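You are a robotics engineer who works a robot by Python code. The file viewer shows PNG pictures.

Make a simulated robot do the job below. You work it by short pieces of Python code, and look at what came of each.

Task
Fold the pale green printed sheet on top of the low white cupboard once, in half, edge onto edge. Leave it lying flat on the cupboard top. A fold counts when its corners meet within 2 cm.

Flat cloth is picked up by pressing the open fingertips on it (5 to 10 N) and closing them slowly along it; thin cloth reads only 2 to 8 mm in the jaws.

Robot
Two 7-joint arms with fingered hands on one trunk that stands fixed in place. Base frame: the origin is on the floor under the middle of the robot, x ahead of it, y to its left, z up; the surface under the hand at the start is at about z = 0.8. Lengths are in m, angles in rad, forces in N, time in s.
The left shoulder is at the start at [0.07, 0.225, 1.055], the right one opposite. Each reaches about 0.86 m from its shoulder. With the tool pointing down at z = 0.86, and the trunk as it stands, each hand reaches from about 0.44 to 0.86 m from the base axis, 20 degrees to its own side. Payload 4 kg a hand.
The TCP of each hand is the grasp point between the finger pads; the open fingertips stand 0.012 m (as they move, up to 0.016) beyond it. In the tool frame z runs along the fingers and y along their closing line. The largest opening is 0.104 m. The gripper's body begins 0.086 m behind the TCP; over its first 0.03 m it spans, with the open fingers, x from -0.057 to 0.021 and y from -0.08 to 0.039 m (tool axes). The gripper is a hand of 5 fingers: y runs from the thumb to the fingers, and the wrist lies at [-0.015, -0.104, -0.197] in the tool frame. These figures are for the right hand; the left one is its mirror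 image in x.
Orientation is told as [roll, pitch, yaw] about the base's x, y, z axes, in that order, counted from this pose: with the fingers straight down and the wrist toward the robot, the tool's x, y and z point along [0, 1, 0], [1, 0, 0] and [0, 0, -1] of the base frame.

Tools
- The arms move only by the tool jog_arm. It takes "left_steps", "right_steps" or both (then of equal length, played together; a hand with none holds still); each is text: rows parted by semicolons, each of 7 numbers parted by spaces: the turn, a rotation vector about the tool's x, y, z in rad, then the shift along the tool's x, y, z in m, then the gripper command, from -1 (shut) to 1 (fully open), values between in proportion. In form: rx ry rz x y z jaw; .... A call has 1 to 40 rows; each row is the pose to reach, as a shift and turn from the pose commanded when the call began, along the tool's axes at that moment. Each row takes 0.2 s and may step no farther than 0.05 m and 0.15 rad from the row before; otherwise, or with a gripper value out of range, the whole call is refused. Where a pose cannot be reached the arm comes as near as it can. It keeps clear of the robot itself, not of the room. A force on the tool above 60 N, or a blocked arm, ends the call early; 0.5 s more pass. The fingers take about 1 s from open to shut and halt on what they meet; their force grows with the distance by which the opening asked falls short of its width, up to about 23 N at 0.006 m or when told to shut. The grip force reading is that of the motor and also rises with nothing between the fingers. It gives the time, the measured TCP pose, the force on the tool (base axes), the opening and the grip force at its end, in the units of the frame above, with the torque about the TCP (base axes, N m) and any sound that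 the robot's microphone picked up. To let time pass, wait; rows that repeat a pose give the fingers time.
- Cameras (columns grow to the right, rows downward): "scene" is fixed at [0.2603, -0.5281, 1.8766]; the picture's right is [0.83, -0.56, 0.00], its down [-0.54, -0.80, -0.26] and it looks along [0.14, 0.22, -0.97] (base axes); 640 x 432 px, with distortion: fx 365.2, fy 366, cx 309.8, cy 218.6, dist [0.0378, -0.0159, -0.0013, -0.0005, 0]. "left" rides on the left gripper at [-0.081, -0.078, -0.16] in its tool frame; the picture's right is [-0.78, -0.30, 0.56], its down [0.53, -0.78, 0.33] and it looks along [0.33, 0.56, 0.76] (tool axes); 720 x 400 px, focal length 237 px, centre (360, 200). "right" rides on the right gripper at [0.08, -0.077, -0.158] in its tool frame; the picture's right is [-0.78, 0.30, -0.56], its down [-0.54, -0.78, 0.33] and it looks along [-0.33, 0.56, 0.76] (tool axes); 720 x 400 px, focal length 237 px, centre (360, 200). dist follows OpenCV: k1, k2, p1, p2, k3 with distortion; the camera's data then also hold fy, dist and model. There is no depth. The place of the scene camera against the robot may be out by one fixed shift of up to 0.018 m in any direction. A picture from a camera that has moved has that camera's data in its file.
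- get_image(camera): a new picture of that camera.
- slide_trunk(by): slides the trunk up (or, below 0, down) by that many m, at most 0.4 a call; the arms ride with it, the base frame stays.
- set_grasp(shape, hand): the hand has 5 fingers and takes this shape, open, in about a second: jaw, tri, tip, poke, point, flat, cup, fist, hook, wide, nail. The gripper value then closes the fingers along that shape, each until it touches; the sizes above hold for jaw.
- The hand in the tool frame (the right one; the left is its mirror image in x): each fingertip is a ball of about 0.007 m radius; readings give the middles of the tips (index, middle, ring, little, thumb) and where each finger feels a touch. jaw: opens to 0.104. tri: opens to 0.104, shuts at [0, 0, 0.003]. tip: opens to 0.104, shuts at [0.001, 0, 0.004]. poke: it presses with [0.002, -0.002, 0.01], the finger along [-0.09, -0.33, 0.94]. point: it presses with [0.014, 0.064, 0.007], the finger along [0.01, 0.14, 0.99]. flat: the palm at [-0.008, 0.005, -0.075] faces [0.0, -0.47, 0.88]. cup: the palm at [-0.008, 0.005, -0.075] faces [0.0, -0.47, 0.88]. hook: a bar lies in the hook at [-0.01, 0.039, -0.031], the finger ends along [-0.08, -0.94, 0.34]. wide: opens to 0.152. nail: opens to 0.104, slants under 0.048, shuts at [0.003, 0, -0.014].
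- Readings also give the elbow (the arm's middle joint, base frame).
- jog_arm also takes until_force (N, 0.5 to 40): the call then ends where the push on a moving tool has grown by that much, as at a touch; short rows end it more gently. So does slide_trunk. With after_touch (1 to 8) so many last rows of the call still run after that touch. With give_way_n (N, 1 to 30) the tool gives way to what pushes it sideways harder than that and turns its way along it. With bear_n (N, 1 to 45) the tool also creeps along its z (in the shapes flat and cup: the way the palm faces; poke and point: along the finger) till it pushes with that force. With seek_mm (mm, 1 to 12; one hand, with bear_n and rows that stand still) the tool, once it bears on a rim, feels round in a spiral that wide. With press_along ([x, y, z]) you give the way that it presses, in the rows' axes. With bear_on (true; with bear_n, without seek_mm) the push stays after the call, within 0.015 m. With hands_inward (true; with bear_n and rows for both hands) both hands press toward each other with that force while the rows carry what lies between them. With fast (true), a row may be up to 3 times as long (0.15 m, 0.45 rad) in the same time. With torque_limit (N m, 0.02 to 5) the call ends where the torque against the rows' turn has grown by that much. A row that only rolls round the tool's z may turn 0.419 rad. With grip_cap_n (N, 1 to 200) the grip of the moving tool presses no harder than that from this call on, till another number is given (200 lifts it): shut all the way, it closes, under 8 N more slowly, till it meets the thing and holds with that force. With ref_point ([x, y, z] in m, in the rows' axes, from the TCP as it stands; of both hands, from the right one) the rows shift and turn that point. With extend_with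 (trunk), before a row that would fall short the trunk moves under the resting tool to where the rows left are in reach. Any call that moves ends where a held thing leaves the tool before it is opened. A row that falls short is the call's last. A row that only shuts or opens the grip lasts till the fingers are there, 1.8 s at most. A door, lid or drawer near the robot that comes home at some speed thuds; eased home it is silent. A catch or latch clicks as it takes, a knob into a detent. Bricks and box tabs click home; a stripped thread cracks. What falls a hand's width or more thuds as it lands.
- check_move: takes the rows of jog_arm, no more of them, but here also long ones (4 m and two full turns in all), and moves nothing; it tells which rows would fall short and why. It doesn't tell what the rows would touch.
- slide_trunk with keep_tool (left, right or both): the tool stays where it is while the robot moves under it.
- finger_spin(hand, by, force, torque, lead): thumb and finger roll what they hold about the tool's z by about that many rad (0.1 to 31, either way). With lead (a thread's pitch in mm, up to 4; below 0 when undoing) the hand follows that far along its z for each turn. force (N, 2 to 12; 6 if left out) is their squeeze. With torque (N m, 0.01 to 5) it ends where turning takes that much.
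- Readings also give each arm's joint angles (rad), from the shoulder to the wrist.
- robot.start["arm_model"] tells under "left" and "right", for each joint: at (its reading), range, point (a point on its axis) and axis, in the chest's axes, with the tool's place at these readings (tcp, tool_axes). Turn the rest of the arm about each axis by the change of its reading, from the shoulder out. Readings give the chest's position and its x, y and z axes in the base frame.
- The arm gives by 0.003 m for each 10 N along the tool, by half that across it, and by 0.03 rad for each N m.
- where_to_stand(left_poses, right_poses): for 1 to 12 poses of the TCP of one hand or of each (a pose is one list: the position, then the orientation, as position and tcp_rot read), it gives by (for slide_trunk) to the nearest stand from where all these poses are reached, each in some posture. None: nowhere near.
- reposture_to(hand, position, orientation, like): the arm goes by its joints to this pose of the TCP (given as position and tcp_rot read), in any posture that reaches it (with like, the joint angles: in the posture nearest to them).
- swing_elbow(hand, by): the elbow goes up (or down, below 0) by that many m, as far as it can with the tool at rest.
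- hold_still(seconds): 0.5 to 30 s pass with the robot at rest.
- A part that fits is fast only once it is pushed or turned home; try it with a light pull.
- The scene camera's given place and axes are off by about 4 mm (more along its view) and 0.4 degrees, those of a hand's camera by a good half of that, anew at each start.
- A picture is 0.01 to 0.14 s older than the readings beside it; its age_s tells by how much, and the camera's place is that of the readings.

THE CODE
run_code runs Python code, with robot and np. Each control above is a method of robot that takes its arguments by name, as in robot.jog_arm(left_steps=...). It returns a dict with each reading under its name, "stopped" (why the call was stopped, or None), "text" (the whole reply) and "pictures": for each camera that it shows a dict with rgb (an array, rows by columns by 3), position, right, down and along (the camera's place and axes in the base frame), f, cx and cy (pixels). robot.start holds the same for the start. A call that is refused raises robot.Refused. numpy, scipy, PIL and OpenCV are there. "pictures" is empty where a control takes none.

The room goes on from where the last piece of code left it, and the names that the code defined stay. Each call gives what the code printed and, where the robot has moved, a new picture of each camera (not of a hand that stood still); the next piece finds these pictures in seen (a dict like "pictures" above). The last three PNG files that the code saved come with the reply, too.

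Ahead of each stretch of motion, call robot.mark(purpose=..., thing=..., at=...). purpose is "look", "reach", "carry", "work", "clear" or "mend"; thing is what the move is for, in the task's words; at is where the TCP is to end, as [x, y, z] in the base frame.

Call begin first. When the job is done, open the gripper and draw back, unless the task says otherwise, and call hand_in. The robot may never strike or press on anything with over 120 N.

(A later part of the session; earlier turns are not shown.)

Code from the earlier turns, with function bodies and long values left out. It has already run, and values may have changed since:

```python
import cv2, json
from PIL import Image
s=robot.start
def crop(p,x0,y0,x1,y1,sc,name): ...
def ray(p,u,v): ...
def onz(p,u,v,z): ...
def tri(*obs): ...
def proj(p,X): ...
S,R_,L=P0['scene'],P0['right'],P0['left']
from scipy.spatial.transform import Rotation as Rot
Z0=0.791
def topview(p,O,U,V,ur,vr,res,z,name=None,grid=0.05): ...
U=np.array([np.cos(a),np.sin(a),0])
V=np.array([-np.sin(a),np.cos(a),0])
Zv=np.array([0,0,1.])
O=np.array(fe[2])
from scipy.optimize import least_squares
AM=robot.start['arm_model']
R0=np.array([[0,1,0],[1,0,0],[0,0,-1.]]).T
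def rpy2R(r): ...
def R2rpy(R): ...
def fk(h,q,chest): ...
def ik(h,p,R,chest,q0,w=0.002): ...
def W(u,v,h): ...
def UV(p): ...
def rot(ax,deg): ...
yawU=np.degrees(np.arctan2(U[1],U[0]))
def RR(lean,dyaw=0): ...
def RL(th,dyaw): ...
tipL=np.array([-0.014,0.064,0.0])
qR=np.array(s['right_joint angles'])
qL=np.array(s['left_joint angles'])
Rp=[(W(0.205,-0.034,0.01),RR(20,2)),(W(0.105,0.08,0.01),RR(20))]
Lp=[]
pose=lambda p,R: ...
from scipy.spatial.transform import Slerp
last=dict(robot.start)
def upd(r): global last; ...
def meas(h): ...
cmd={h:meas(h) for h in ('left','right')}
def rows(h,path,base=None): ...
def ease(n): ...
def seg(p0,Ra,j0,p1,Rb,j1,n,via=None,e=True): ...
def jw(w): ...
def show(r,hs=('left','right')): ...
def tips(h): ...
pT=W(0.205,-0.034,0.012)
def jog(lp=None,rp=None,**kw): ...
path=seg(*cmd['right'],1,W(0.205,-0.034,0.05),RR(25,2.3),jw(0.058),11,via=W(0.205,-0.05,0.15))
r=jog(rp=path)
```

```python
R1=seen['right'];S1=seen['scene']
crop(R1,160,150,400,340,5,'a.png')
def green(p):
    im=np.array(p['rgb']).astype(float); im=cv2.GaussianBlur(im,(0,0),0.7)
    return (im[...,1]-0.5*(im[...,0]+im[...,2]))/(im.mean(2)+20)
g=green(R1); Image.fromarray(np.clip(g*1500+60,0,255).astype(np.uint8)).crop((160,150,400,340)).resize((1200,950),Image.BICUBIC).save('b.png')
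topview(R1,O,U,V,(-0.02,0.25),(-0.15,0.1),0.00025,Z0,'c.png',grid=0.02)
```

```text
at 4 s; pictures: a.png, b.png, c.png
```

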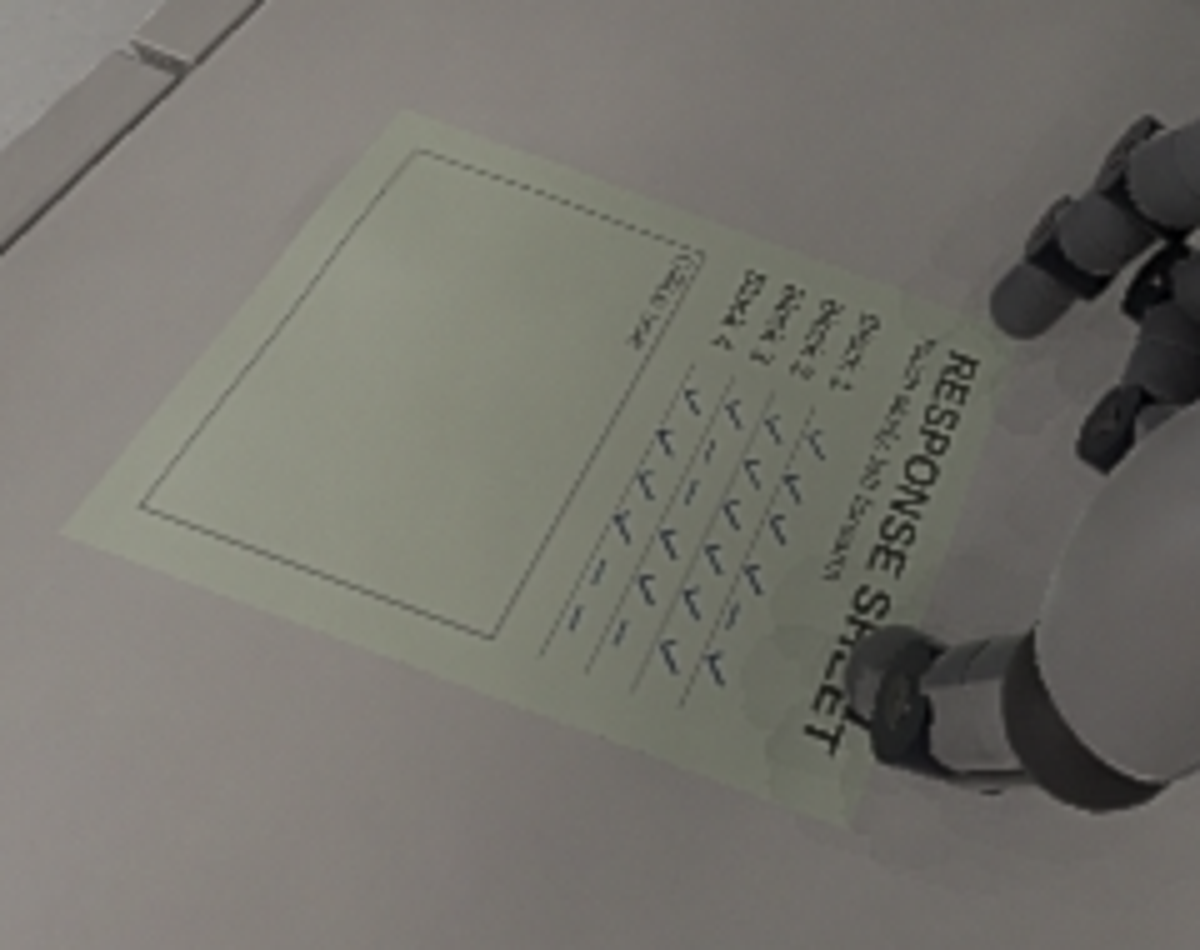

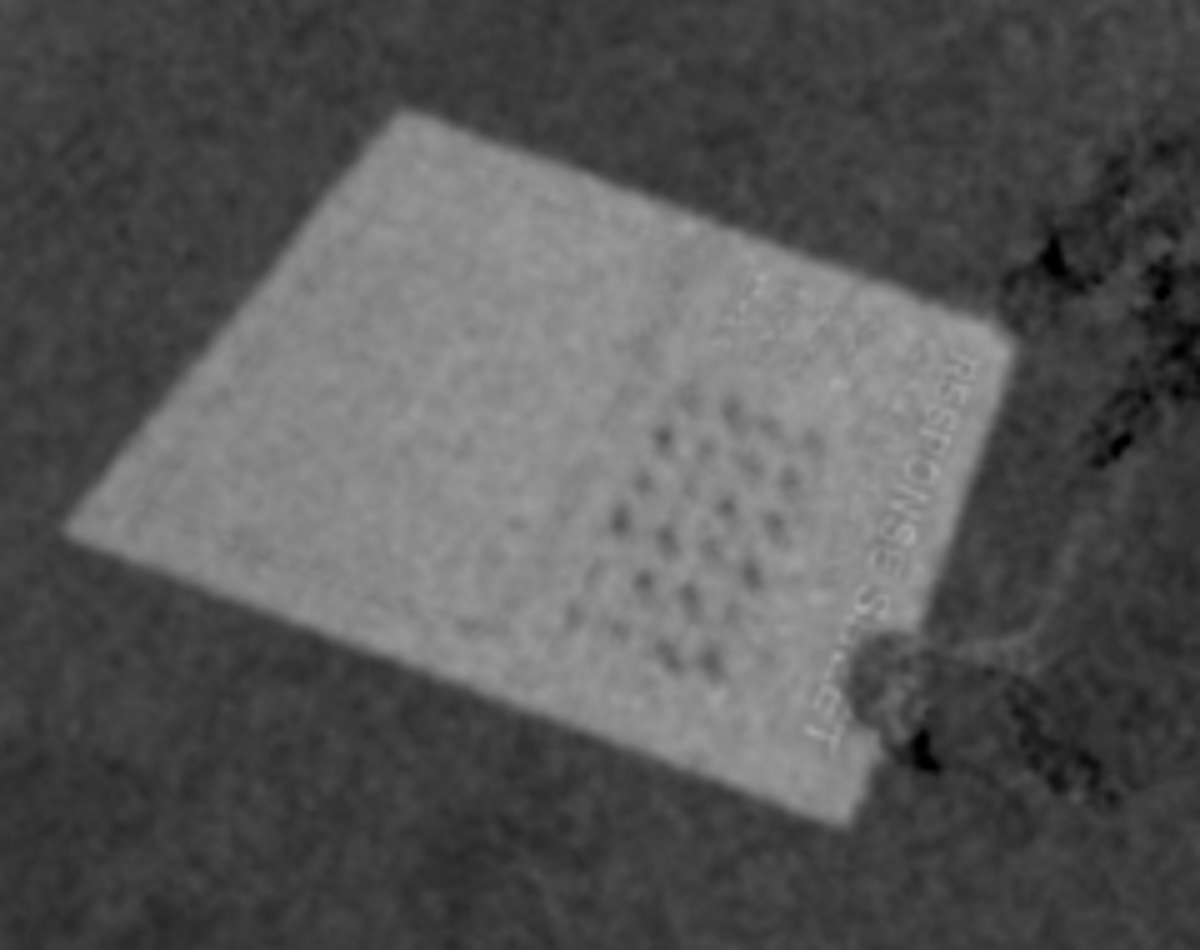

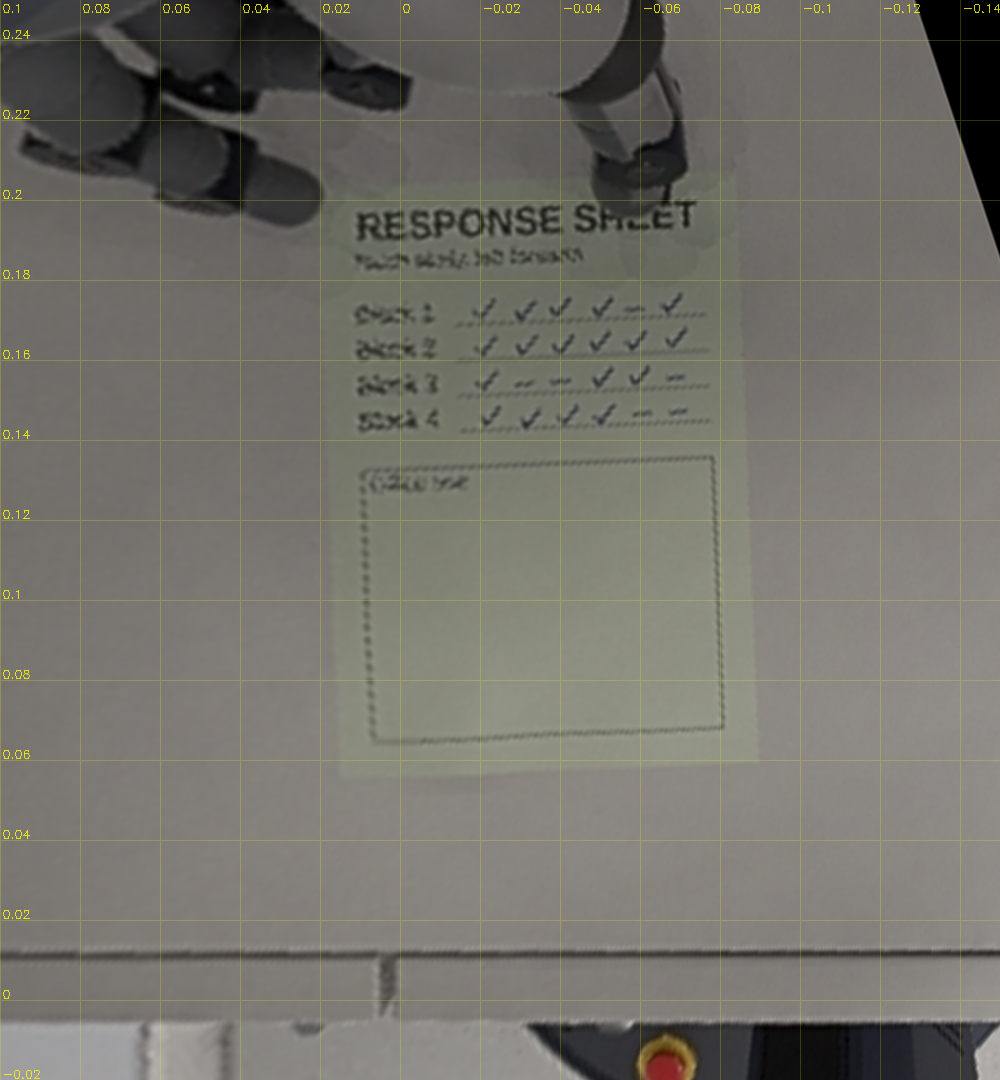

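```python
def overlay(p,pts,box,sc,name,rad=None):
    x0,y0,x1,y1=box
    im=np.array(Image.fromarray(np.array(p['rgb']).astype(np.uint8)).crop(box).resize((int((x1-x0)*sc),int((y1-y0)*sc)),Image.BICUBIC))
    im=np.clip(255*(im/255.)**0.7,0,255).astype(np.uint8)
    for X in pts:
        q=proj(p,X)[0];c=(int((q[0]+0.5-x0)*sc),int((q[1]+0.5-y0)*sc))
        cv2.circle(im,c,2,(255,0,0),-1)
        if rad: cv2.circle(im,c,int(sc*p['f']*rad/((X-p['position'])@p['along'])),(255,255,0),1)
    Image.fromarray(im).save(name)
overlay(R1,tips('right'),(300,170,420,320),7,'a.png',0.007)
c1=[(160+x/5-0.5,150+y/5-0.5) for x,y in [(403,107),(1022,335),(847,829),(60,534)]]
c0=[(x-0.5,y-0.5) for x,y in [(167.1,216.9),(272.6,196.1),(291.9,252.6),(187.3,291.1)]]
for a_,b_ in zip(c0,c1):
    X,e=tri((R_,*a_),(R1,*b_));print(UV(X),e,UV(onz(R1,*b_,Z0)))
```

```text
[0.0625 0.0094 0.011 ] [0.0002, 0.0002] [0.0554 0.0153 0.    ]
[0.2038 0.0133 0.0153] [0.0014, 0.0014] [0.2031 0.0208 0.    ]
[ 0.2064 -0.0867  0.0215] [0.0003, 0.0003] [ 0.2068 -0.0838  0.    ]
[ 0.0666 -0.0915  0.0109] [0.0008, 0.0008] [ 0.0599 -0.0896  0.    ]
at 4 s; pictures: a.png
```

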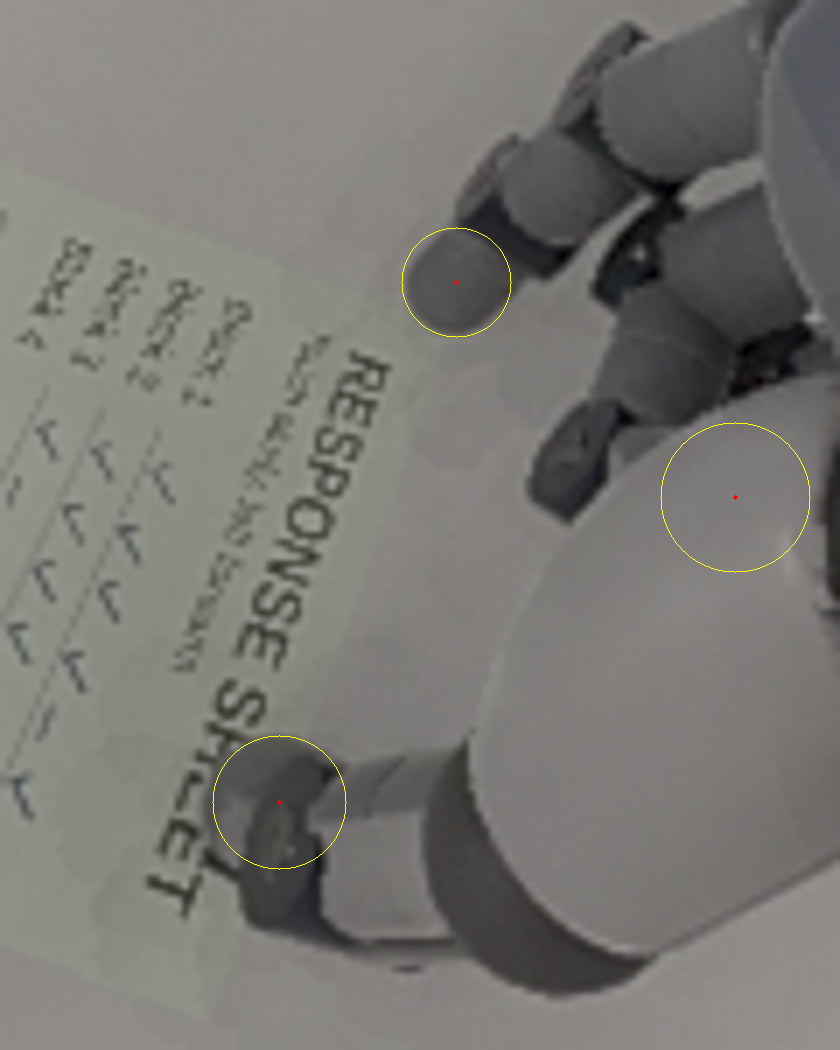

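```python
p0,Rr=cmd['right'];jR=jw(0.058)
robot.mark(purpose='reach',thing='pale green printed sheet',at=[float(x) for x in W(0.1985,-0.035,0.02)])
path=[(W(0.2,-0.035,0.04),Rr,jR),(W(0.1985,-0.035,0.032),Rr,jR)]+[(W(0.1985,-0.035,h),Rr,jR) for h in np.arange(0.029,0.004,-0.003)]
r=jog(rp=path,until_force=3.0); print(r['text']); print([UV(t) for t in tips('right')])
```

```text
time_s: 6.0
left_position: [0.6101, -0.0334, 1.1504]
left_tcp_rot: [-0.001, 0.0, 0.002]
left_contact_force: [1.1, -0.1, 0.3]
left_wrist_torque: [-0.02, -0.02, -0.03]
left_gripper_width: 0.1036
left_grasp_force: 0.0
left_shape: jaw
left_fingertips: [[-0.0063, 0.0582, 0.0032], [0.0114, 0.059, 0.0043], [0.0284, 0.0603, -0.0005], [0.0428, 0.0568, -0.0191], [0.0006, -0.0589, 0.0019]]
left_joint angles: [1.709, -0.204, -0.555, 1.012, 0.428, -2.007, 0.644]
left_elbow: [0.388, 0.1472, 1.1147]
right_position: [0.3798, -0.3768, 0.8133]
right_tcp_rot: [0.436, 0.002, 0.822]
right_contact_force: [0.3, 0.5, 1.6]
right_wrist_torque: [-0.04, 0.0, 0.01]
right_gripper_width: 0.0582
right_grasp_force: 0.1
right_shape: tip
right_fingertips: [[0.0006, 0.0364, 0.0048], [-0.0095, -0.0038, -0.0471], [-0.0254, -0.0072, -0.0546], [-0.0371, -0.0086, -0.0621], [0.0003, -0.0364, 0.0028]]
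right_touch: [-, -, -, -, [-0.0057, -0.0401, 0.0112]]
right_joint angles: [-0.108, 1.164, 0.262, 1.782, 1.908, -1.504, -0.524]
right_elbow: [0.0761, -0.5315, 0.9264]
right joints allow a turn about the tool's z of: [4.014, -1.222]
trunk travel left (down, up): [-0.549, 0.391]
chest position: [0.0004, -0.0002, 1.0538]
chest axes: [[1.0, 0.0, 0.0], [0.0, 1.0, 0.0001], [0.0, -0.0001, 1.0]]
stopped in row 8 (right hand): the force on the tool changed by as much as was asked; the commanded pose now lies on the row's line, as far along as the tool got
[array([0.1926, 0.0009, 0.0181]), array([ 0.2253, -0.0379,  0.061 ]), array([ 0.243 , -0.0406,  0.0611]), array([ 0.2568, -0.0414,  0.0629]), array([ 0.1967, -0.0718,  0.02  ])]
at 6 s; pictures: scene, right
```

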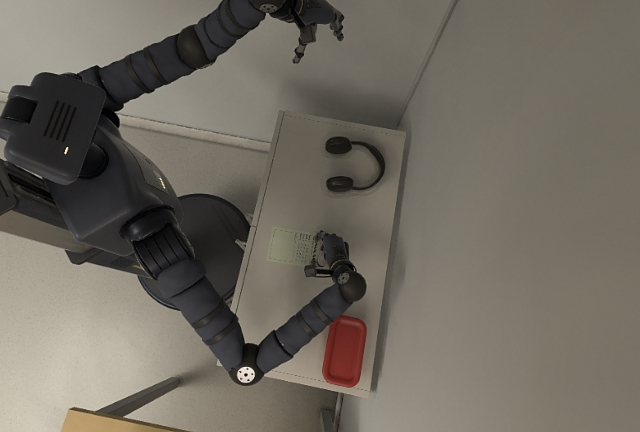

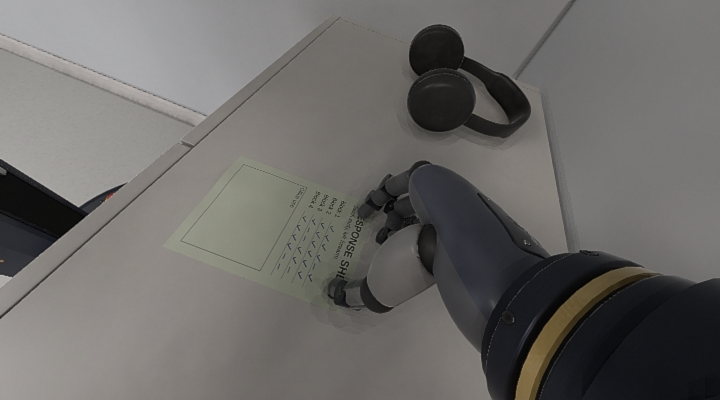

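```python
Z0=0.8005
p0,Rr=meas('right');cmd['right']=(p0,Rr)
print(UV(p0))
pEnd=W(0.092,0.075,0); pEnd[2]=p0[2]
robot.mark(purpose='work',thing='pale green printed sheet',at=[float(x) for x in pEnd])
pm=p0+(pEnd-p0)*0.3
path=[(p0,Rr,jR)]*3+seg(p0,Rr,jR,pm,rot(Zv,-0.8)@Rr,jR,6)
r=jog(rp=path,bear_n=4,press_along=[float(x) for x in Rr.T@(-Zv)]); show(r,['right']); print(r['right_touch'],[UV(t) for t in tips('right')]); print(r['text'].splitlines()[-1])
p=robot.get_image(camera='right')['pictures']['right']
topview(p,O,U,V,(-0.05,0.22),(-0.1,0.15),0.00025,Z0,'c.png',grid=0.02)
```

```text
[ 0.1966 -0.0354  0.0128]
stopped None t 8.4
right uvh [ 0.1665 -0.0029  0.0115] rpy [0.435, 0.001, 0.809] F [0.6, -2.1, 5.7] w 0.0594 elbow [ 0.0949 -0.3544  0.1215] q [-0.068, 1.147, 0.185, 1.906, 1.859, -1.422, -0.394]
[None, None, None, None, [-0.0055, -0.0421, 0.0106]] [array([0.1629, 0.0334, 0.0074]), array([ 0.1951, -0.0058,  0.0502]), array([ 0.2127, -0.0087,  0.0503]), array([ 0.2265, -0.0097,  0.0522]), array([ 0.1664, -0.042 ,  0.0089])]
chest axes: [[1.0, 0.0, 0.0003], [0.0, 1.0, 0.0002], [-0.0003, -0.0002, 1.0]]
at 8 s; pictures: scene, right, c.png
```

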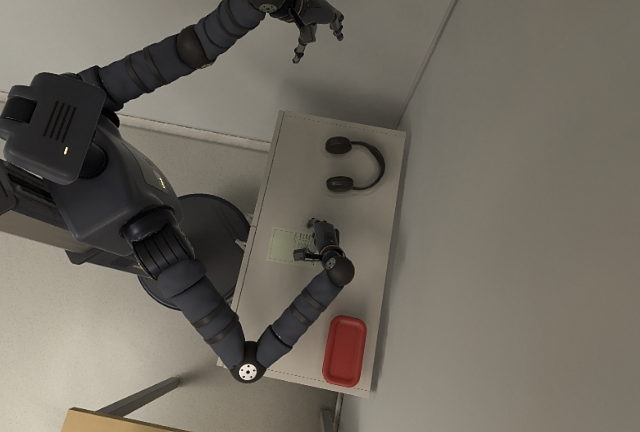

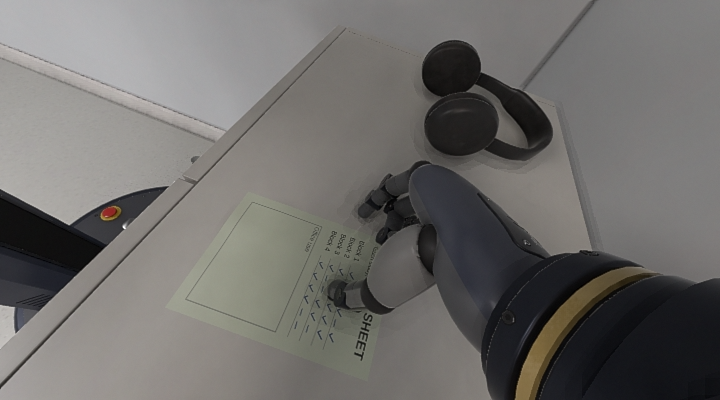

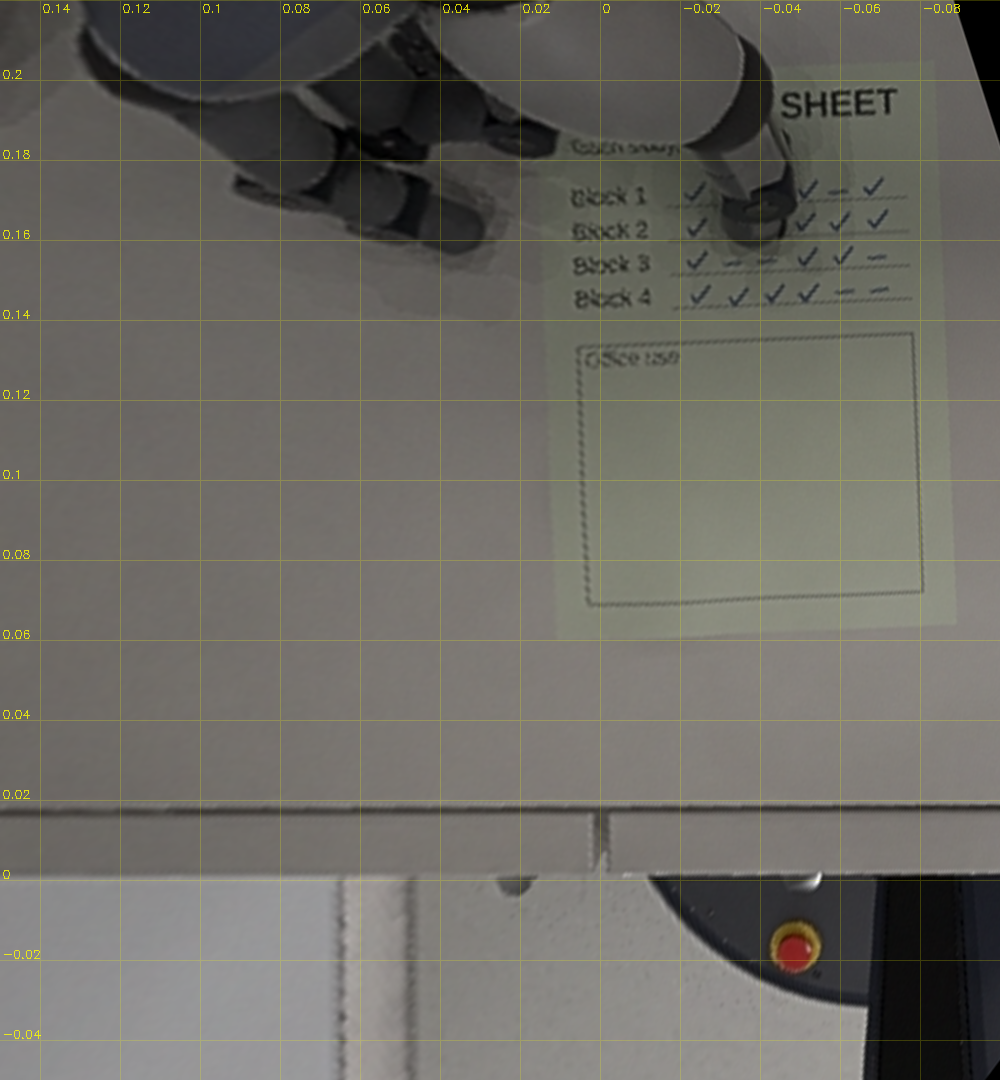

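```python
def cropg(p,box,sc,g=0.55):
    im=np.array(Image.fromarray(np.array(p['rgb']).astype(np.uint8)).crop(box).resize((int((box[2]-box[0])*sc),int((box[3]-box[1])*sc)),Image.BICUBIC))
    return np.clip(255*(im/255.)**g,0,255).astype(np.uint8)
def avg(cam,n=6):
    ps=[robot.get_image(camera=cam)['pictures'][cam] for _ in range(n)]
    q=dict(ps[-1]);q['rgb']=np.mean([np.array(p['rgb'],float) for p in ps],0).round().astype(np.uint8);return q
Lq=avg('left');Rq=avg('right')
Image.fromarray(np.hstack([cropg(Lq,(340,270,420,350),8),cropg(Lq,(290,145,370,225),8)])).save('a.png')
Image.fromarray(np.hstack([cropg(Rq,(315,255,395,335),8),cropg(Rq,(345,160,425,240),8)])).save('b.png')
r=upd(robot.get_image(camera='scene'));print(r['text'])
```

```text
taken
at 8 s; pictures: a.png, b.png
```

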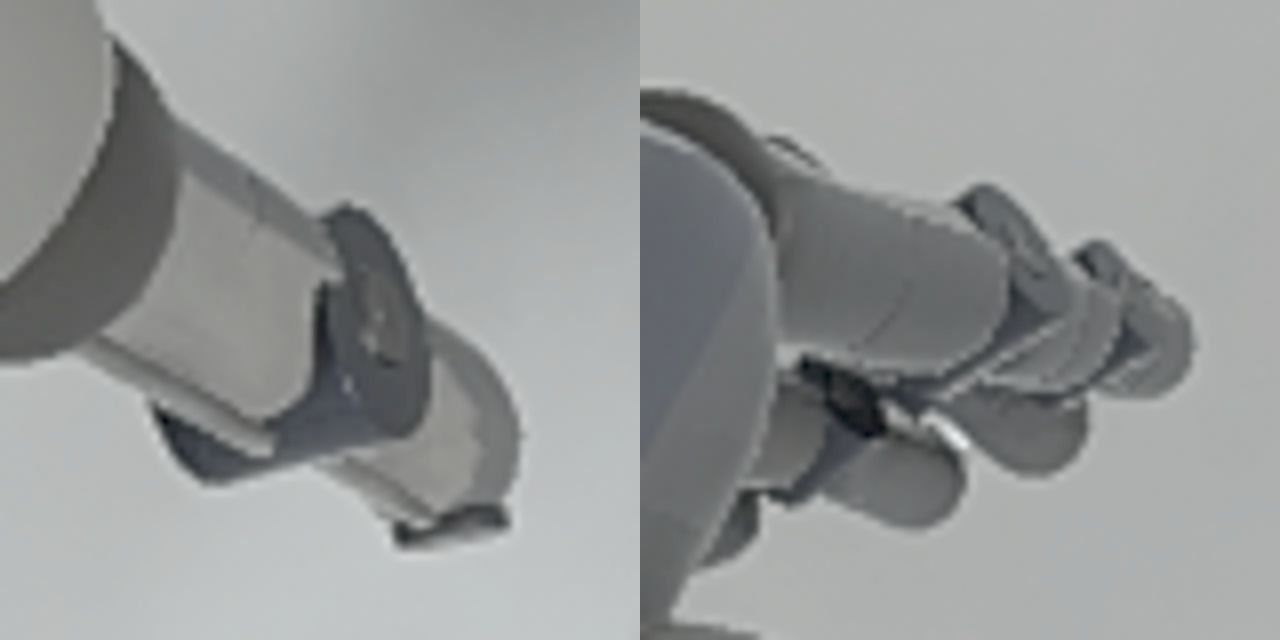

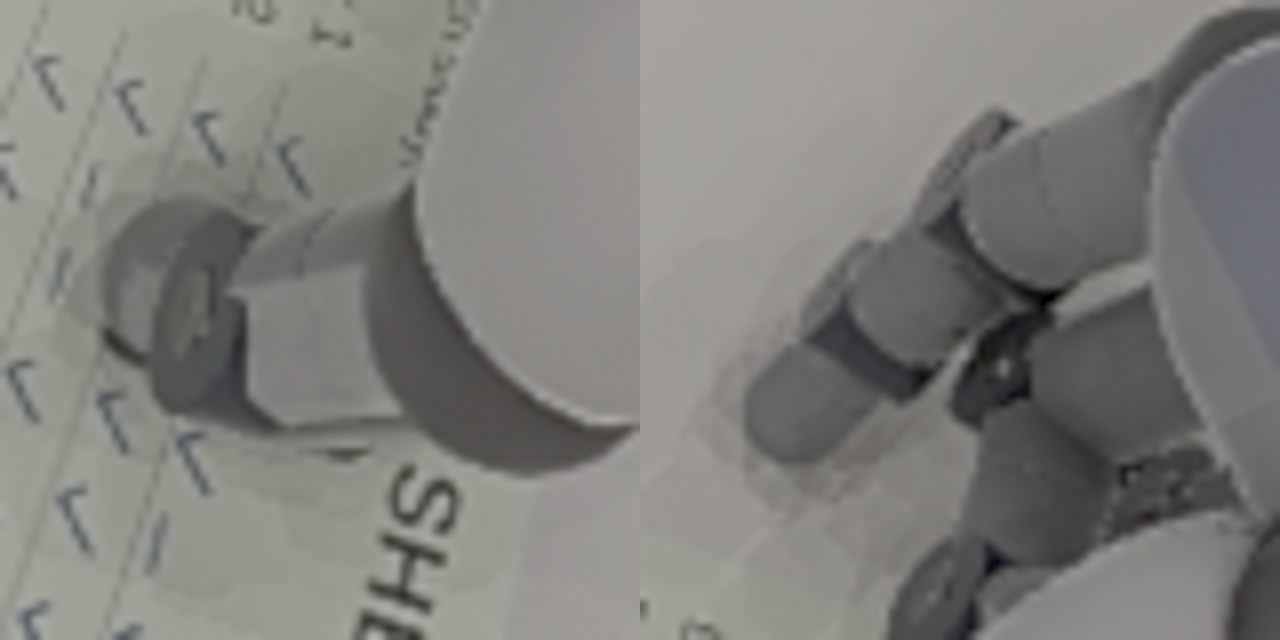

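```python
p0,Rr=meas('right');cmd['right']=(p0,Rr)
robot.mark(purpose='mend',thing='pale green printed sheet',at=[float(x) for x in W(0.18,-0.135,0.03)])
path=seg(p0,Rr,jR,W(0.18,-0.135,0.035),RR(3,5),1,6,via=p0+0.05*Zv)
r=jog(rp=path); show(r,['right'])
r=upd(robot.set_grasp(shape='flat',hand='right')); show(r,['right']); print(r['right_fingertips']); print(np.array([UV(t) for t in tips('right')]))
```

```text
stopped None t 10.1
right uvh [ 0.1806 -0.1333  0.0343] rpy [0.053, -0.002, 0.857] F [0.2, 0.1, 0.0] w 0.0926 elbow [-0.0034 -0.3939  0.0644] q [-0.478, 0.859, 0.965, 2.1, 1.689, -1.742, -0.73]
stopped None t 11.0
right uvh [ 0.1806 -0.1328  0.0343] rpy [0.057, 0.0, 0.861] F [-1.4, 0.3, -0.1] w 0.0 elbow [ 0.0009 -0.3906  0.0667] q [-0.476, 0.864, 0.962, 2.098, 1.689, -1.742, -0.726]
[[0.0112, 0.0939, -0.0203], [-0.0104, 0.1002, -0.0133], [-0.0342, 0.0909, -0.0166], [-0.0565, 0.0658, -0.0285], [0.0486, 0.0515, -0.045]]
[[ 0.163  -0.04    0.0552]
 [ 0.1836 -0.032   0.047 ]
 [ 0.2082 -0.0393  0.0489]
 [ 0.2331 -0.0625  0.0595]
 [ 0.1306 -0.0851  0.082 ]]
at 11 s; pictures: scene, right
```

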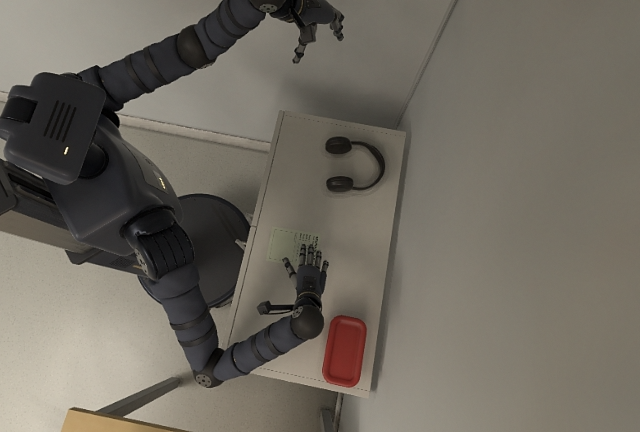

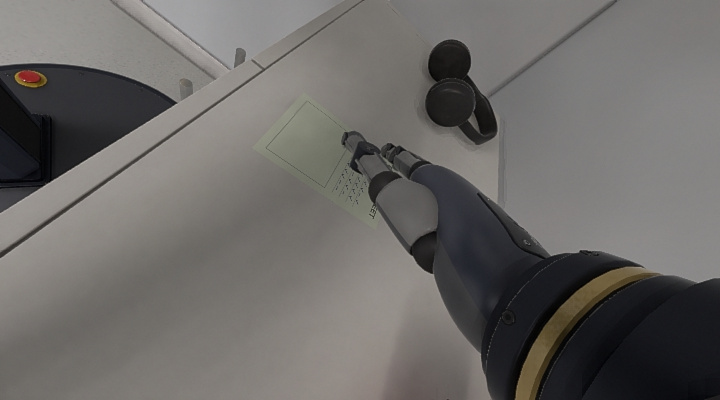

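```python
from scipy.optimize import brentq
FT=np.array(last['right_fingertips'])
def RF(a,th,roll): return rot(Zv,a)@rot(V,roll)@rot(U,th)@rot(Zv,yawU+90)@R0
ro=brentq(lambda x:(RF(20,3,x)@(FT[0]-FT[1]))[2],-40,10);print(ro)
Rf=RF(20,3,ro)
for t in FT: d=Rf@(t-FT[1]);print(np.array([d@U,d@V,d[2]]))
qR=np.array(last['right_joint angles'])
for dz in (0,0.1,0.15,0.2):
    ch=np.array([0,0,1.055+dz]);q=qR
    for uu,vv in ((0.196,-0.04),(0.095,0.09)):
        p=W(uu,vv,0.007)-Rf@FT[1]
        q,e=ik('right',p,Rf,ch,q);pts=fk('right',q,ch)[2];print(dz,round(e,4),np.round(q,2),UV(pts[3]),UV(pts[5]))
FL=FT*np.array([-1,1,1])
qL=np.array([0.4,0.5,-1.4,1.6,0,0.4,0.5])
for dz in (0.1,0.15):
  ch=np.array([0,0,1.055+dz]);q=qL
  for (u,h,th,dy) in [(-0.015,-0.025,5,-20),(0.03,0.08,0,-20),(0.08,0.007,-5,-20),(0.03,0.007,-5,-20)]:
    R=RL(th,dy);p=W(u,0.10,h)-R@FL[1]
    q,e=ik('left',p,R,ch,q);pts=fk('left',q,ch)[2];print('L',dz,round(e,4),np.round(q,2),pts[3],pts[5])
```

```text
-17.137946403169643
[-0.019 -0.014 -0.   ]
[0. 0. 0.]
[ 0.0238 -0.0014  0.0097]
[ 0.0497 -0.0193  0.0264]
[-0.0438 -0.0695  0.0104]
0 0.0 [-0.57  0.8   0.92  2.    1.66 -1.52 -1.35] [-0.0281 -0.3994  0.0644] [ 0.2255 -0.2571  0.1737]
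0 0.0 [-0.47  0.84  0.53  2.41  1.36 -1.29 -0.85] [-0.0061 -0.384   0.0579] [ 0.1245 -0.127   0.1737]
0.1 0.0 [-0.54  0.68  0.73  1.87  1.52 -1.4  -1.56] [-0.0555 -0.3835  0.1339] [ 0.2255 -0.2571  0.1737]
0.1 0.0 [-0.5   0.62  0.35  2.25  1.18 -1.21 -1.11] [-0.0651 -0.3657  0.1137] [ 0.1245 -0.1271  0.1737]
0.15 0.0 [-0.51  0.64  0.64  1.77  1.48 -1.33 -1.67] [-0.0627 -0.3732  0.1713] [ 0.2255 -0.2571  0.1737]
0.15 0.0 [-0.49  0.54  0.29  2.14  1.13 -1.15 -1.25] [-0.0857 -0.3546  0.1497] [ 0.1245 -0.1271  0.1737]
0.2 0.0 [-0.47  0.6   0.55  1.64  1.46 -1.27 -1.78] [-0.0651 -0.361   0.2095] [ 0.2255 -0.2571  0.1737]
0.2 0.0 [-0.48  0.49  0.23  2.    1.12 -1.06 -1.37] [-0.0971 -0.3442  0.19  ] [ 0.1245 -0.1271  0.1737]
L 0.1 0.0 [ 0.5   0.54 -1.4   2.25  0.3  -1.08  0.43] [0.2138 0.3773 0.8992] [0.2395 0.0706 0.9408]
L 0.1 0.0 [ 1.04  0.35 -1.47  2.29  0.71 -1.32  0.71] [0.3439 0.3205 0.9965] [0.2775 0.0248 1.0644]
L 0.1 0.0 [ 1.01  0.23 -1.54  1.99  0.72 -1.22  0.61] [0.3459 0.2823 0.9823] [ 0.3197 -0.026   1.0085]
L 0.1 0.0 [ 0.97  0.33 -1.57  2.16  0.65 -1.27  0.67] [0.3326 0.3146 0.9753] [0.2845 0.0095 1.0085]
L 0.15 0.0 [ 0.4   0.54 -1.39  2.11  0.25 -0.95  0.36] [0.1872 0.3768 0.9356] [0.2395 0.0706 0.9408]
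L 0.15 0.0 [ 0.81  0.37 -1.42  2.22  0.56 -1.3   0.56] [0.3005 0.3256 0.9904] [0.2775 0.0248 1.0644]
L 0.15 0.0 [ 0.81  0.24 -1.48  1.9   0.59 -1.2   0.47] [0.3068 0.2832 0.9819] [ 0.3197 -0.026   1.0085]
L 0.15 0.0 [ 0.75  0.35 -1.49  2.07  0.52 -1.24  0.51] [0.2864 0.3181 0.973 ] [0.2845 0.0095 1.0085]
at 11 s; pictures: none, as the robot has not moved
```

```python
ro=brentq(lambda x:(RF(20,-1,x)@(FT[0]-FT[1]))[2],-40,10)
Rf=RF(20,-1,ro)
tgt=lambda h: W(0.195,-0.033,h)-Rf@FT[1]
robot.mark(purpose='reach',thing='pale green printed sheet',at=[float(x) for x in tgt(0.007)])
r=upd(robot.slide_trunk(by=0.15,keep_tool='right')); show(r)
cmd['right']=meas('right');cmd['left']=meas('left')
def segp(h,pt,P1,R1_,n,j0=1,j1=1,via=None):
    p0,Ra=cmd[h]
    return [(p-R@pt,R,j) for p,R,j in seg(p0+Ra@pt,Ra,j0,P1,R1_,j1,n,via=via)]
path=segp('right',FT[1],W(0.195,-0.033,0.018),Rf,6)
print(robot.check_move(right_steps=rows('right',path))['text'])
if UV(r['right_elbow'])[2]>0.12:
    r=jog(rp=path); show(r,['right']); print(np.array([UV(t) for t in tips('right')]))
    r=jog(rp=[(tgt(h),Rf,1) for h in np.arange(0.015,-0.004,-0.003)],until_force=3); show(r,['right']); print(r.get('right_touch'),r['right_fingertips']); print(np.array([UV(t) for t in tips('right')]))
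```

```text
stopped None t 13.7
left uvh [0.115  0.3702 0.4992] rpy [-0.001, 0.0, 0.002] F [-0.6, -0.5, -0.1] w 0.1036 elbow [-0.1725  0.335   0.4641] q [1.712, -0.204, -0.555, 1.005, 0.429, -2.005, 0.642]
right uvh [ 0.1795 -0.1319  0.033 ] rpy [0.057, -0.001, 0.861] F [0.9, -0.7, -0.4] w 0.096 elbow [-0.0573 -0.381   0.1753] q [-0.525, 0.668, 0.696, 1.946, 1.442, -1.517, -1.044]
every row is in reach
right fingertips at the last pose, as now bent (base frame): [[0.355, -0.368, 0.823], [0.38, -0.368, 0.827], [0.395, -0.384, 0.837], [0.401, -0.411, 0.856], [0.307, -0.389, 0.836]]
stopped None t 15.4
right uvh [ 0.2237 -0.1304  0.0045] rpy [-0.319, 0.022, 1.13] F [1.4, 0.7, -0.1] w 0.096 elbow [-0.064  -0.372   0.1677] q [-0.517, 0.621, 0.665, 1.885, 1.384, -1.358, -1.567]
[[ 0.1733 -0.0459  0.0216]
 [ 0.1909 -0.0286  0.0251]
 [ 0.2121 -0.0291  0.0358]
 [ 0.2356 -0.0438  0.054 ]
 [ 0.1542 -0.0953  0.0338]]
stopped stopped in row 7 (right hand): the force on the tool changed by as much as was asked; the commanded pose now lies on the row's line, as far along as the tool got t 17.6
right uvh [ 0.223  -0.1306 -0.0135] rpy [-0.319, 0.013, 1.132] F [1.0, 0.6, 0.4] w 0.096 elbow [-0.0712 -0.3684  0.1596] q [-0.508, 0.604, 0.637, 1.843, 1.379, -1.332, -1.611]
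None [[0.0107, 0.0959, -0.0266], [-0.011, 0.1064, -0.0205], [-0.0331, 0.0984, -0.0243], [-0.0548, 0.0762, -0.0358], [0.041, 0.0562, -0.0457]]
[[ 0.1725 -0.0467  0.0072]
 [ 0.19   -0.029   0.008 ]
 [ 0.2113 -0.0296  0.0187]
 [ 0.2348 -0.0443  0.0367]
 [ 0.1535 -0.0958  0.0163]]
at 18 s; pictures: scene, right, left
```

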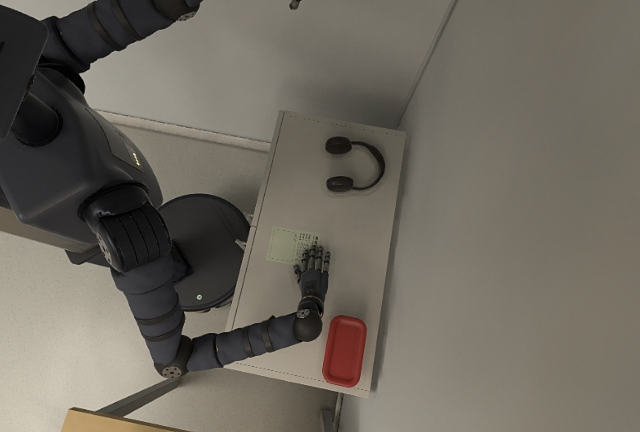

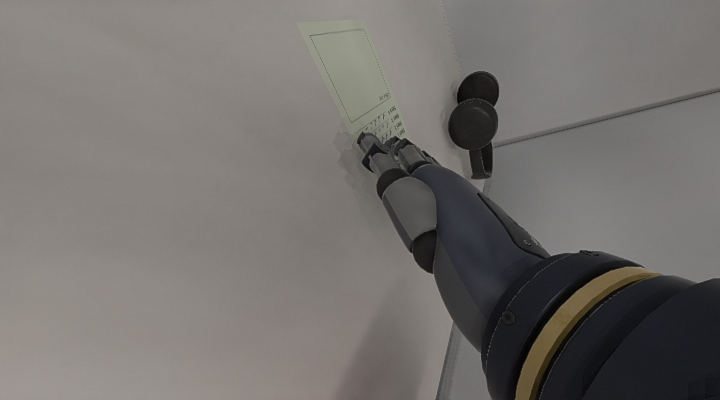

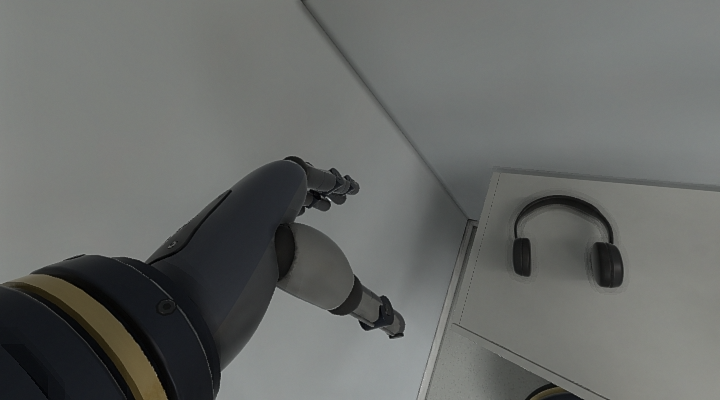

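```python
p0,Rr=meas('right');cmd['right']=(p0,Rr)
pEnd=p0-0.100*U+0.13*V
robot.mark(purpose='work',thing='pale green printed sheet',at=[float(x) for x in pEnd])
pm=p0+(pEnd-p0)*0.15
path=[(p0,Rr,1)]*4+seg(p0,Rr,1,pm,Rr,1,5)
r=jog(rp=path,bear_n=4,press_along=[float(x) for x in Rr.T@(-Zv)]); show(r,['right']); print(r.get('right_touch'));print(np.array([UV(t) for t in tips('right')]))
p=robot.get_image(camera='right')['pictures']['right']
topview(p,O,U,V,(-0.05,0.22),(-0.1,0.15),0.00025,Z0,'c.png',grid=0.02)
```

```text
stopped None t 19.9
right uvh [ 0.2095 -0.111  -0.0127] rpy [-0.319, 0.004, 1.128] F [-0.2, -1.7, 4.6] w 0.0 elbow [-0.0776 -0.3674  0.1592] q [-0.508, 0.579, 0.6, 1.901, 1.344, -1.311, -1.559]
[[0.0142, 0.0966, -0.0189], None, None, None, None]
[[ 0.1583 -0.0263  0.0069]
 [ 0.177  -0.0095  0.0098]
 [ 0.1983 -0.0102  0.0204]
 [ 0.2218 -0.0252  0.0382]
 [ 0.1402 -0.0762  0.0176]]
at 20 s; pictures: scene, right, c.png
```

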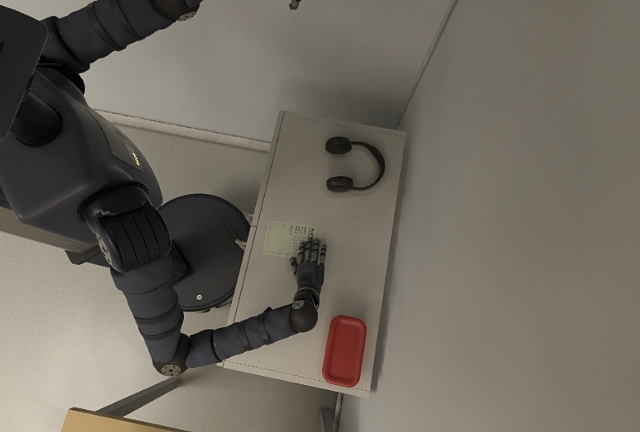

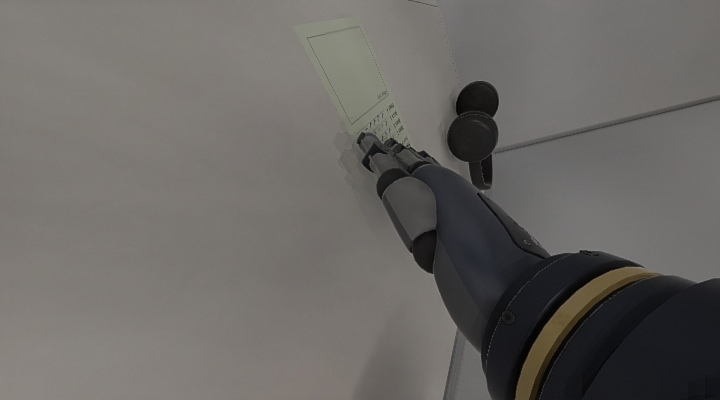

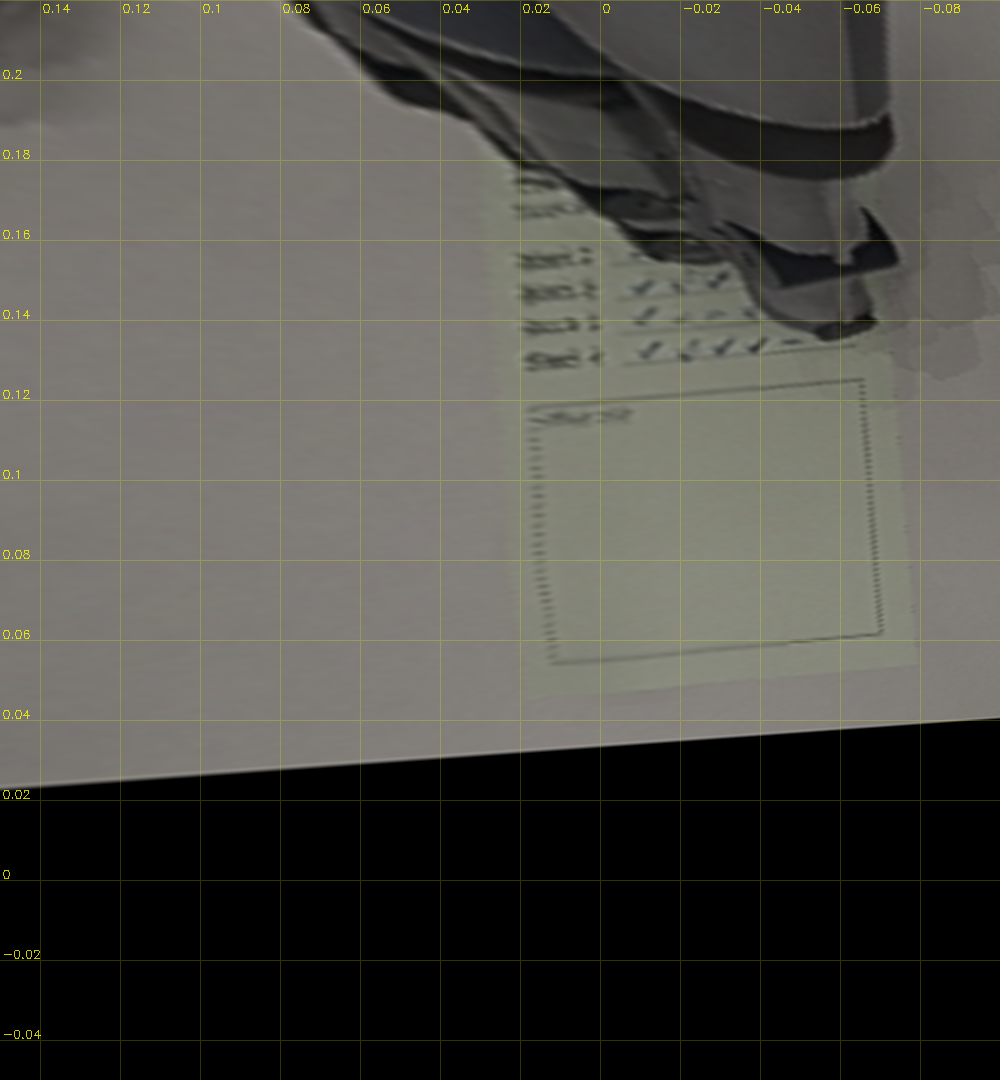

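```python
print(last['right_fingertips'])
p0,Rr=meas('right');cmd['right']=(p0,Rr)
ti=np.array(last['right_fingertips'][0]);P=p0+Rr@ti
Rn=rot(V,9)@Rr
path=segp('right',ti,P-0.012*U+0.016*V,Rn,6)
r=jog(rp=path,bear_n=4.5,press_along=[float(x) for x in Rr.T@(-Zv)]); show(r,['right']); print(r.get('right_touch'),r['right_fingertips']);print(np.array([UV(t) for t in tips('right')]))
p=robot.get_image(camera='right')['pictures']['right']
topview(p,O,U,V,(-0.05,0.22),(-0.1,0.15),0.00025,Z0,'c.png',grid=0.02)
```

```text
[[0.012, 0.097, -0.025], [-0.011, 0.1064, -0.0205], [-0.0331, 0.0984, -0.0243], [-0.0548, 0.0762, -0.0358], [0.041, 0.0562, -0.0457]]
stopped None t 21.6
right uvh [ 0.1939 -0.0953 -0.0195] rpy [-0.175, -0.041, 1.125] F [-0.3, -0.6, 3.3] w 0.0959 elbow [-0.0556 -0.3579  0.1561] q [-0.452, 0.614, 0.531, 1.855, 1.384, -1.379, -1.449]
[[0.0126, 0.0959, -0.019], None, None, None, None] [[0.0122, 0.0959, -0.0233], [-0.0102, 0.1069, -0.02], [-0.0331, 0.0984, -0.0243], [-0.0548, 0.0762, -0.0358], [0.041, 0.0562, -0.0457]]
[[ 0.1467 -0.0113  0.0052]
 [ 0.1643  0.0066  0.0063]
 [ 0.1878  0.0057  0.0142]
 [ 0.2137 -0.0092  0.0284]
 [ 0.13   -0.0602  0.0206]]
at 22 s; pictures: scene, right, c.png
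```

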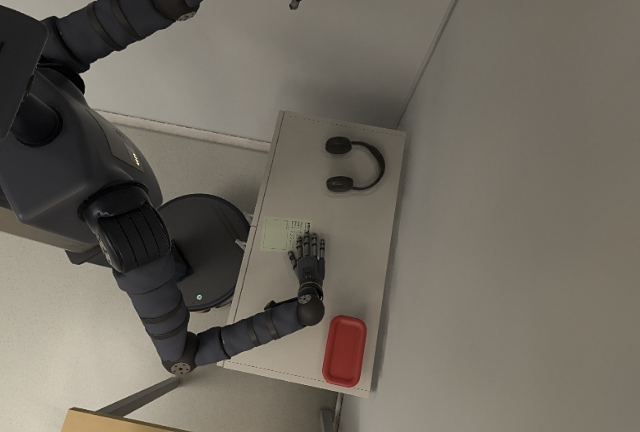

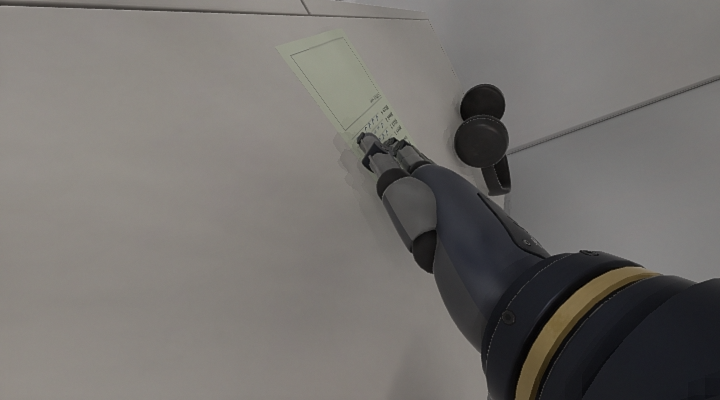

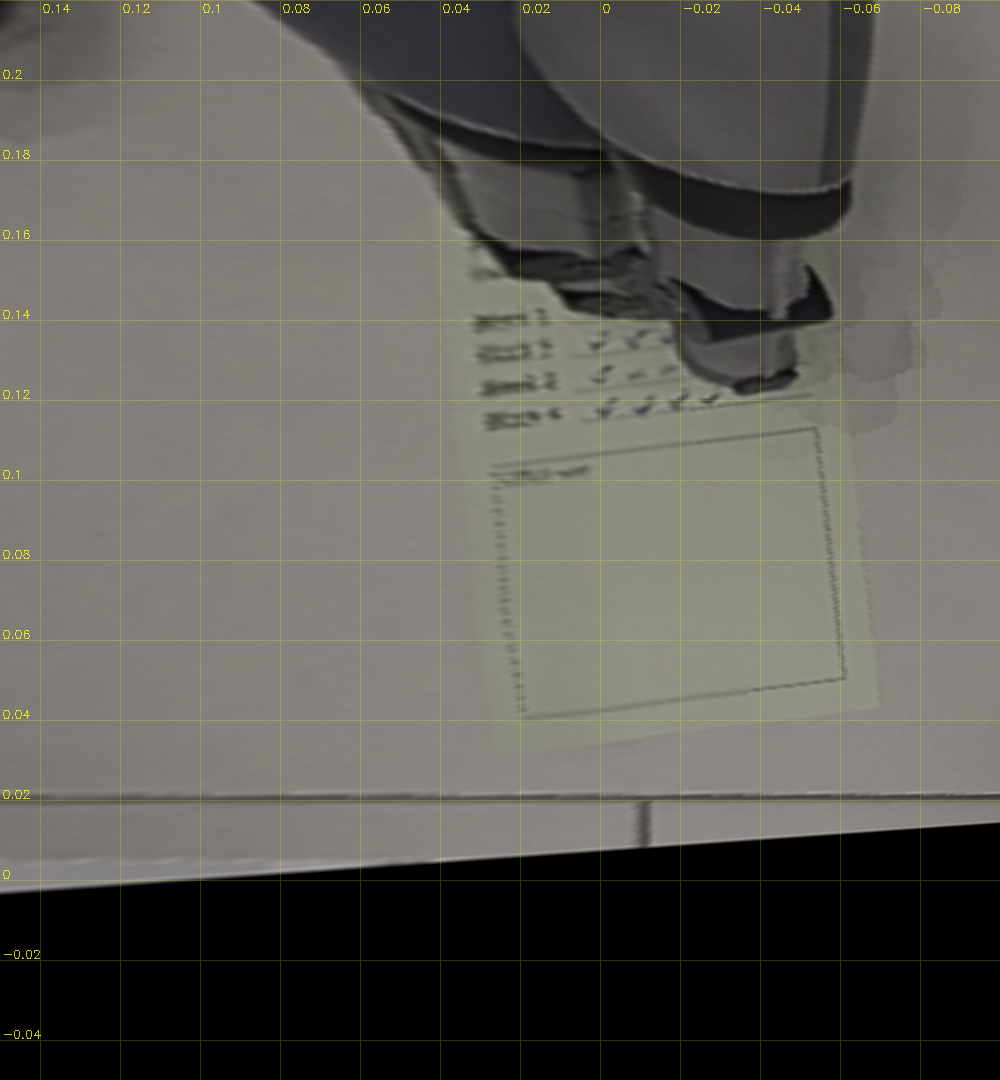

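```python
def slide(du,dv,dR,n,f=4.5):
    p0,Rr=meas('right');cmd['right']=(p0,Rr)
    ti=np.array(last['right_fingertips'][0]);P=p0+Rr@ti
    path=segp('right',ti,P+du*U+dv*V,dR@Rr,n)
    r=jog(rp=path,bear_n=f,press_along=[float(x) for x in Rr.T@(-Zv)]); show(r,['right']); print(r.get('right_touch'),r['right_fingertips']);print(np.array([UV(t) for t in tips('right')]))
slide(-0.02,0.03,rot(Zv,-3)@rot(U,-3.5)@rot(V,3),7,5)
p=robot.get_image(camera='right')['pictures']['right']
topview(p,O,U,V,(-0.05,0.22),(-0.1,0.15),0.00025,Z0,'c.png',grid=0.02)
```

```text
stopped None t 23.5
right uvh [ 0.1684 -0.0682 -0.0184] rpy [-0.112, -0.02, 1.064] F [-0.2, -1.5, 5.2] w 0.0 elbow [-0.0628 -0.3531  0.1517] q [-0.438, 0.595, 0.456, 1.95, 1.293, -1.367, -1.255]
None [[0.012, 0.0956, -0.0255], [-0.0107, 0.108, -0.021], [-0.0331, 0.0984, -0.0243], [-0.0548, 0.0762, -0.0358], [0.041, 0.0562, -0.0457]]
[[ 0.1276  0.019   0.0075]
 [ 0.1462  0.0374  0.0058]
 [ 0.17    0.0342  0.0114]
 [ 0.1957  0.0183  0.0248]
 [ 0.1089 -0.0279  0.0235]]
at 23 s; pictures: scene, right, c.png
```

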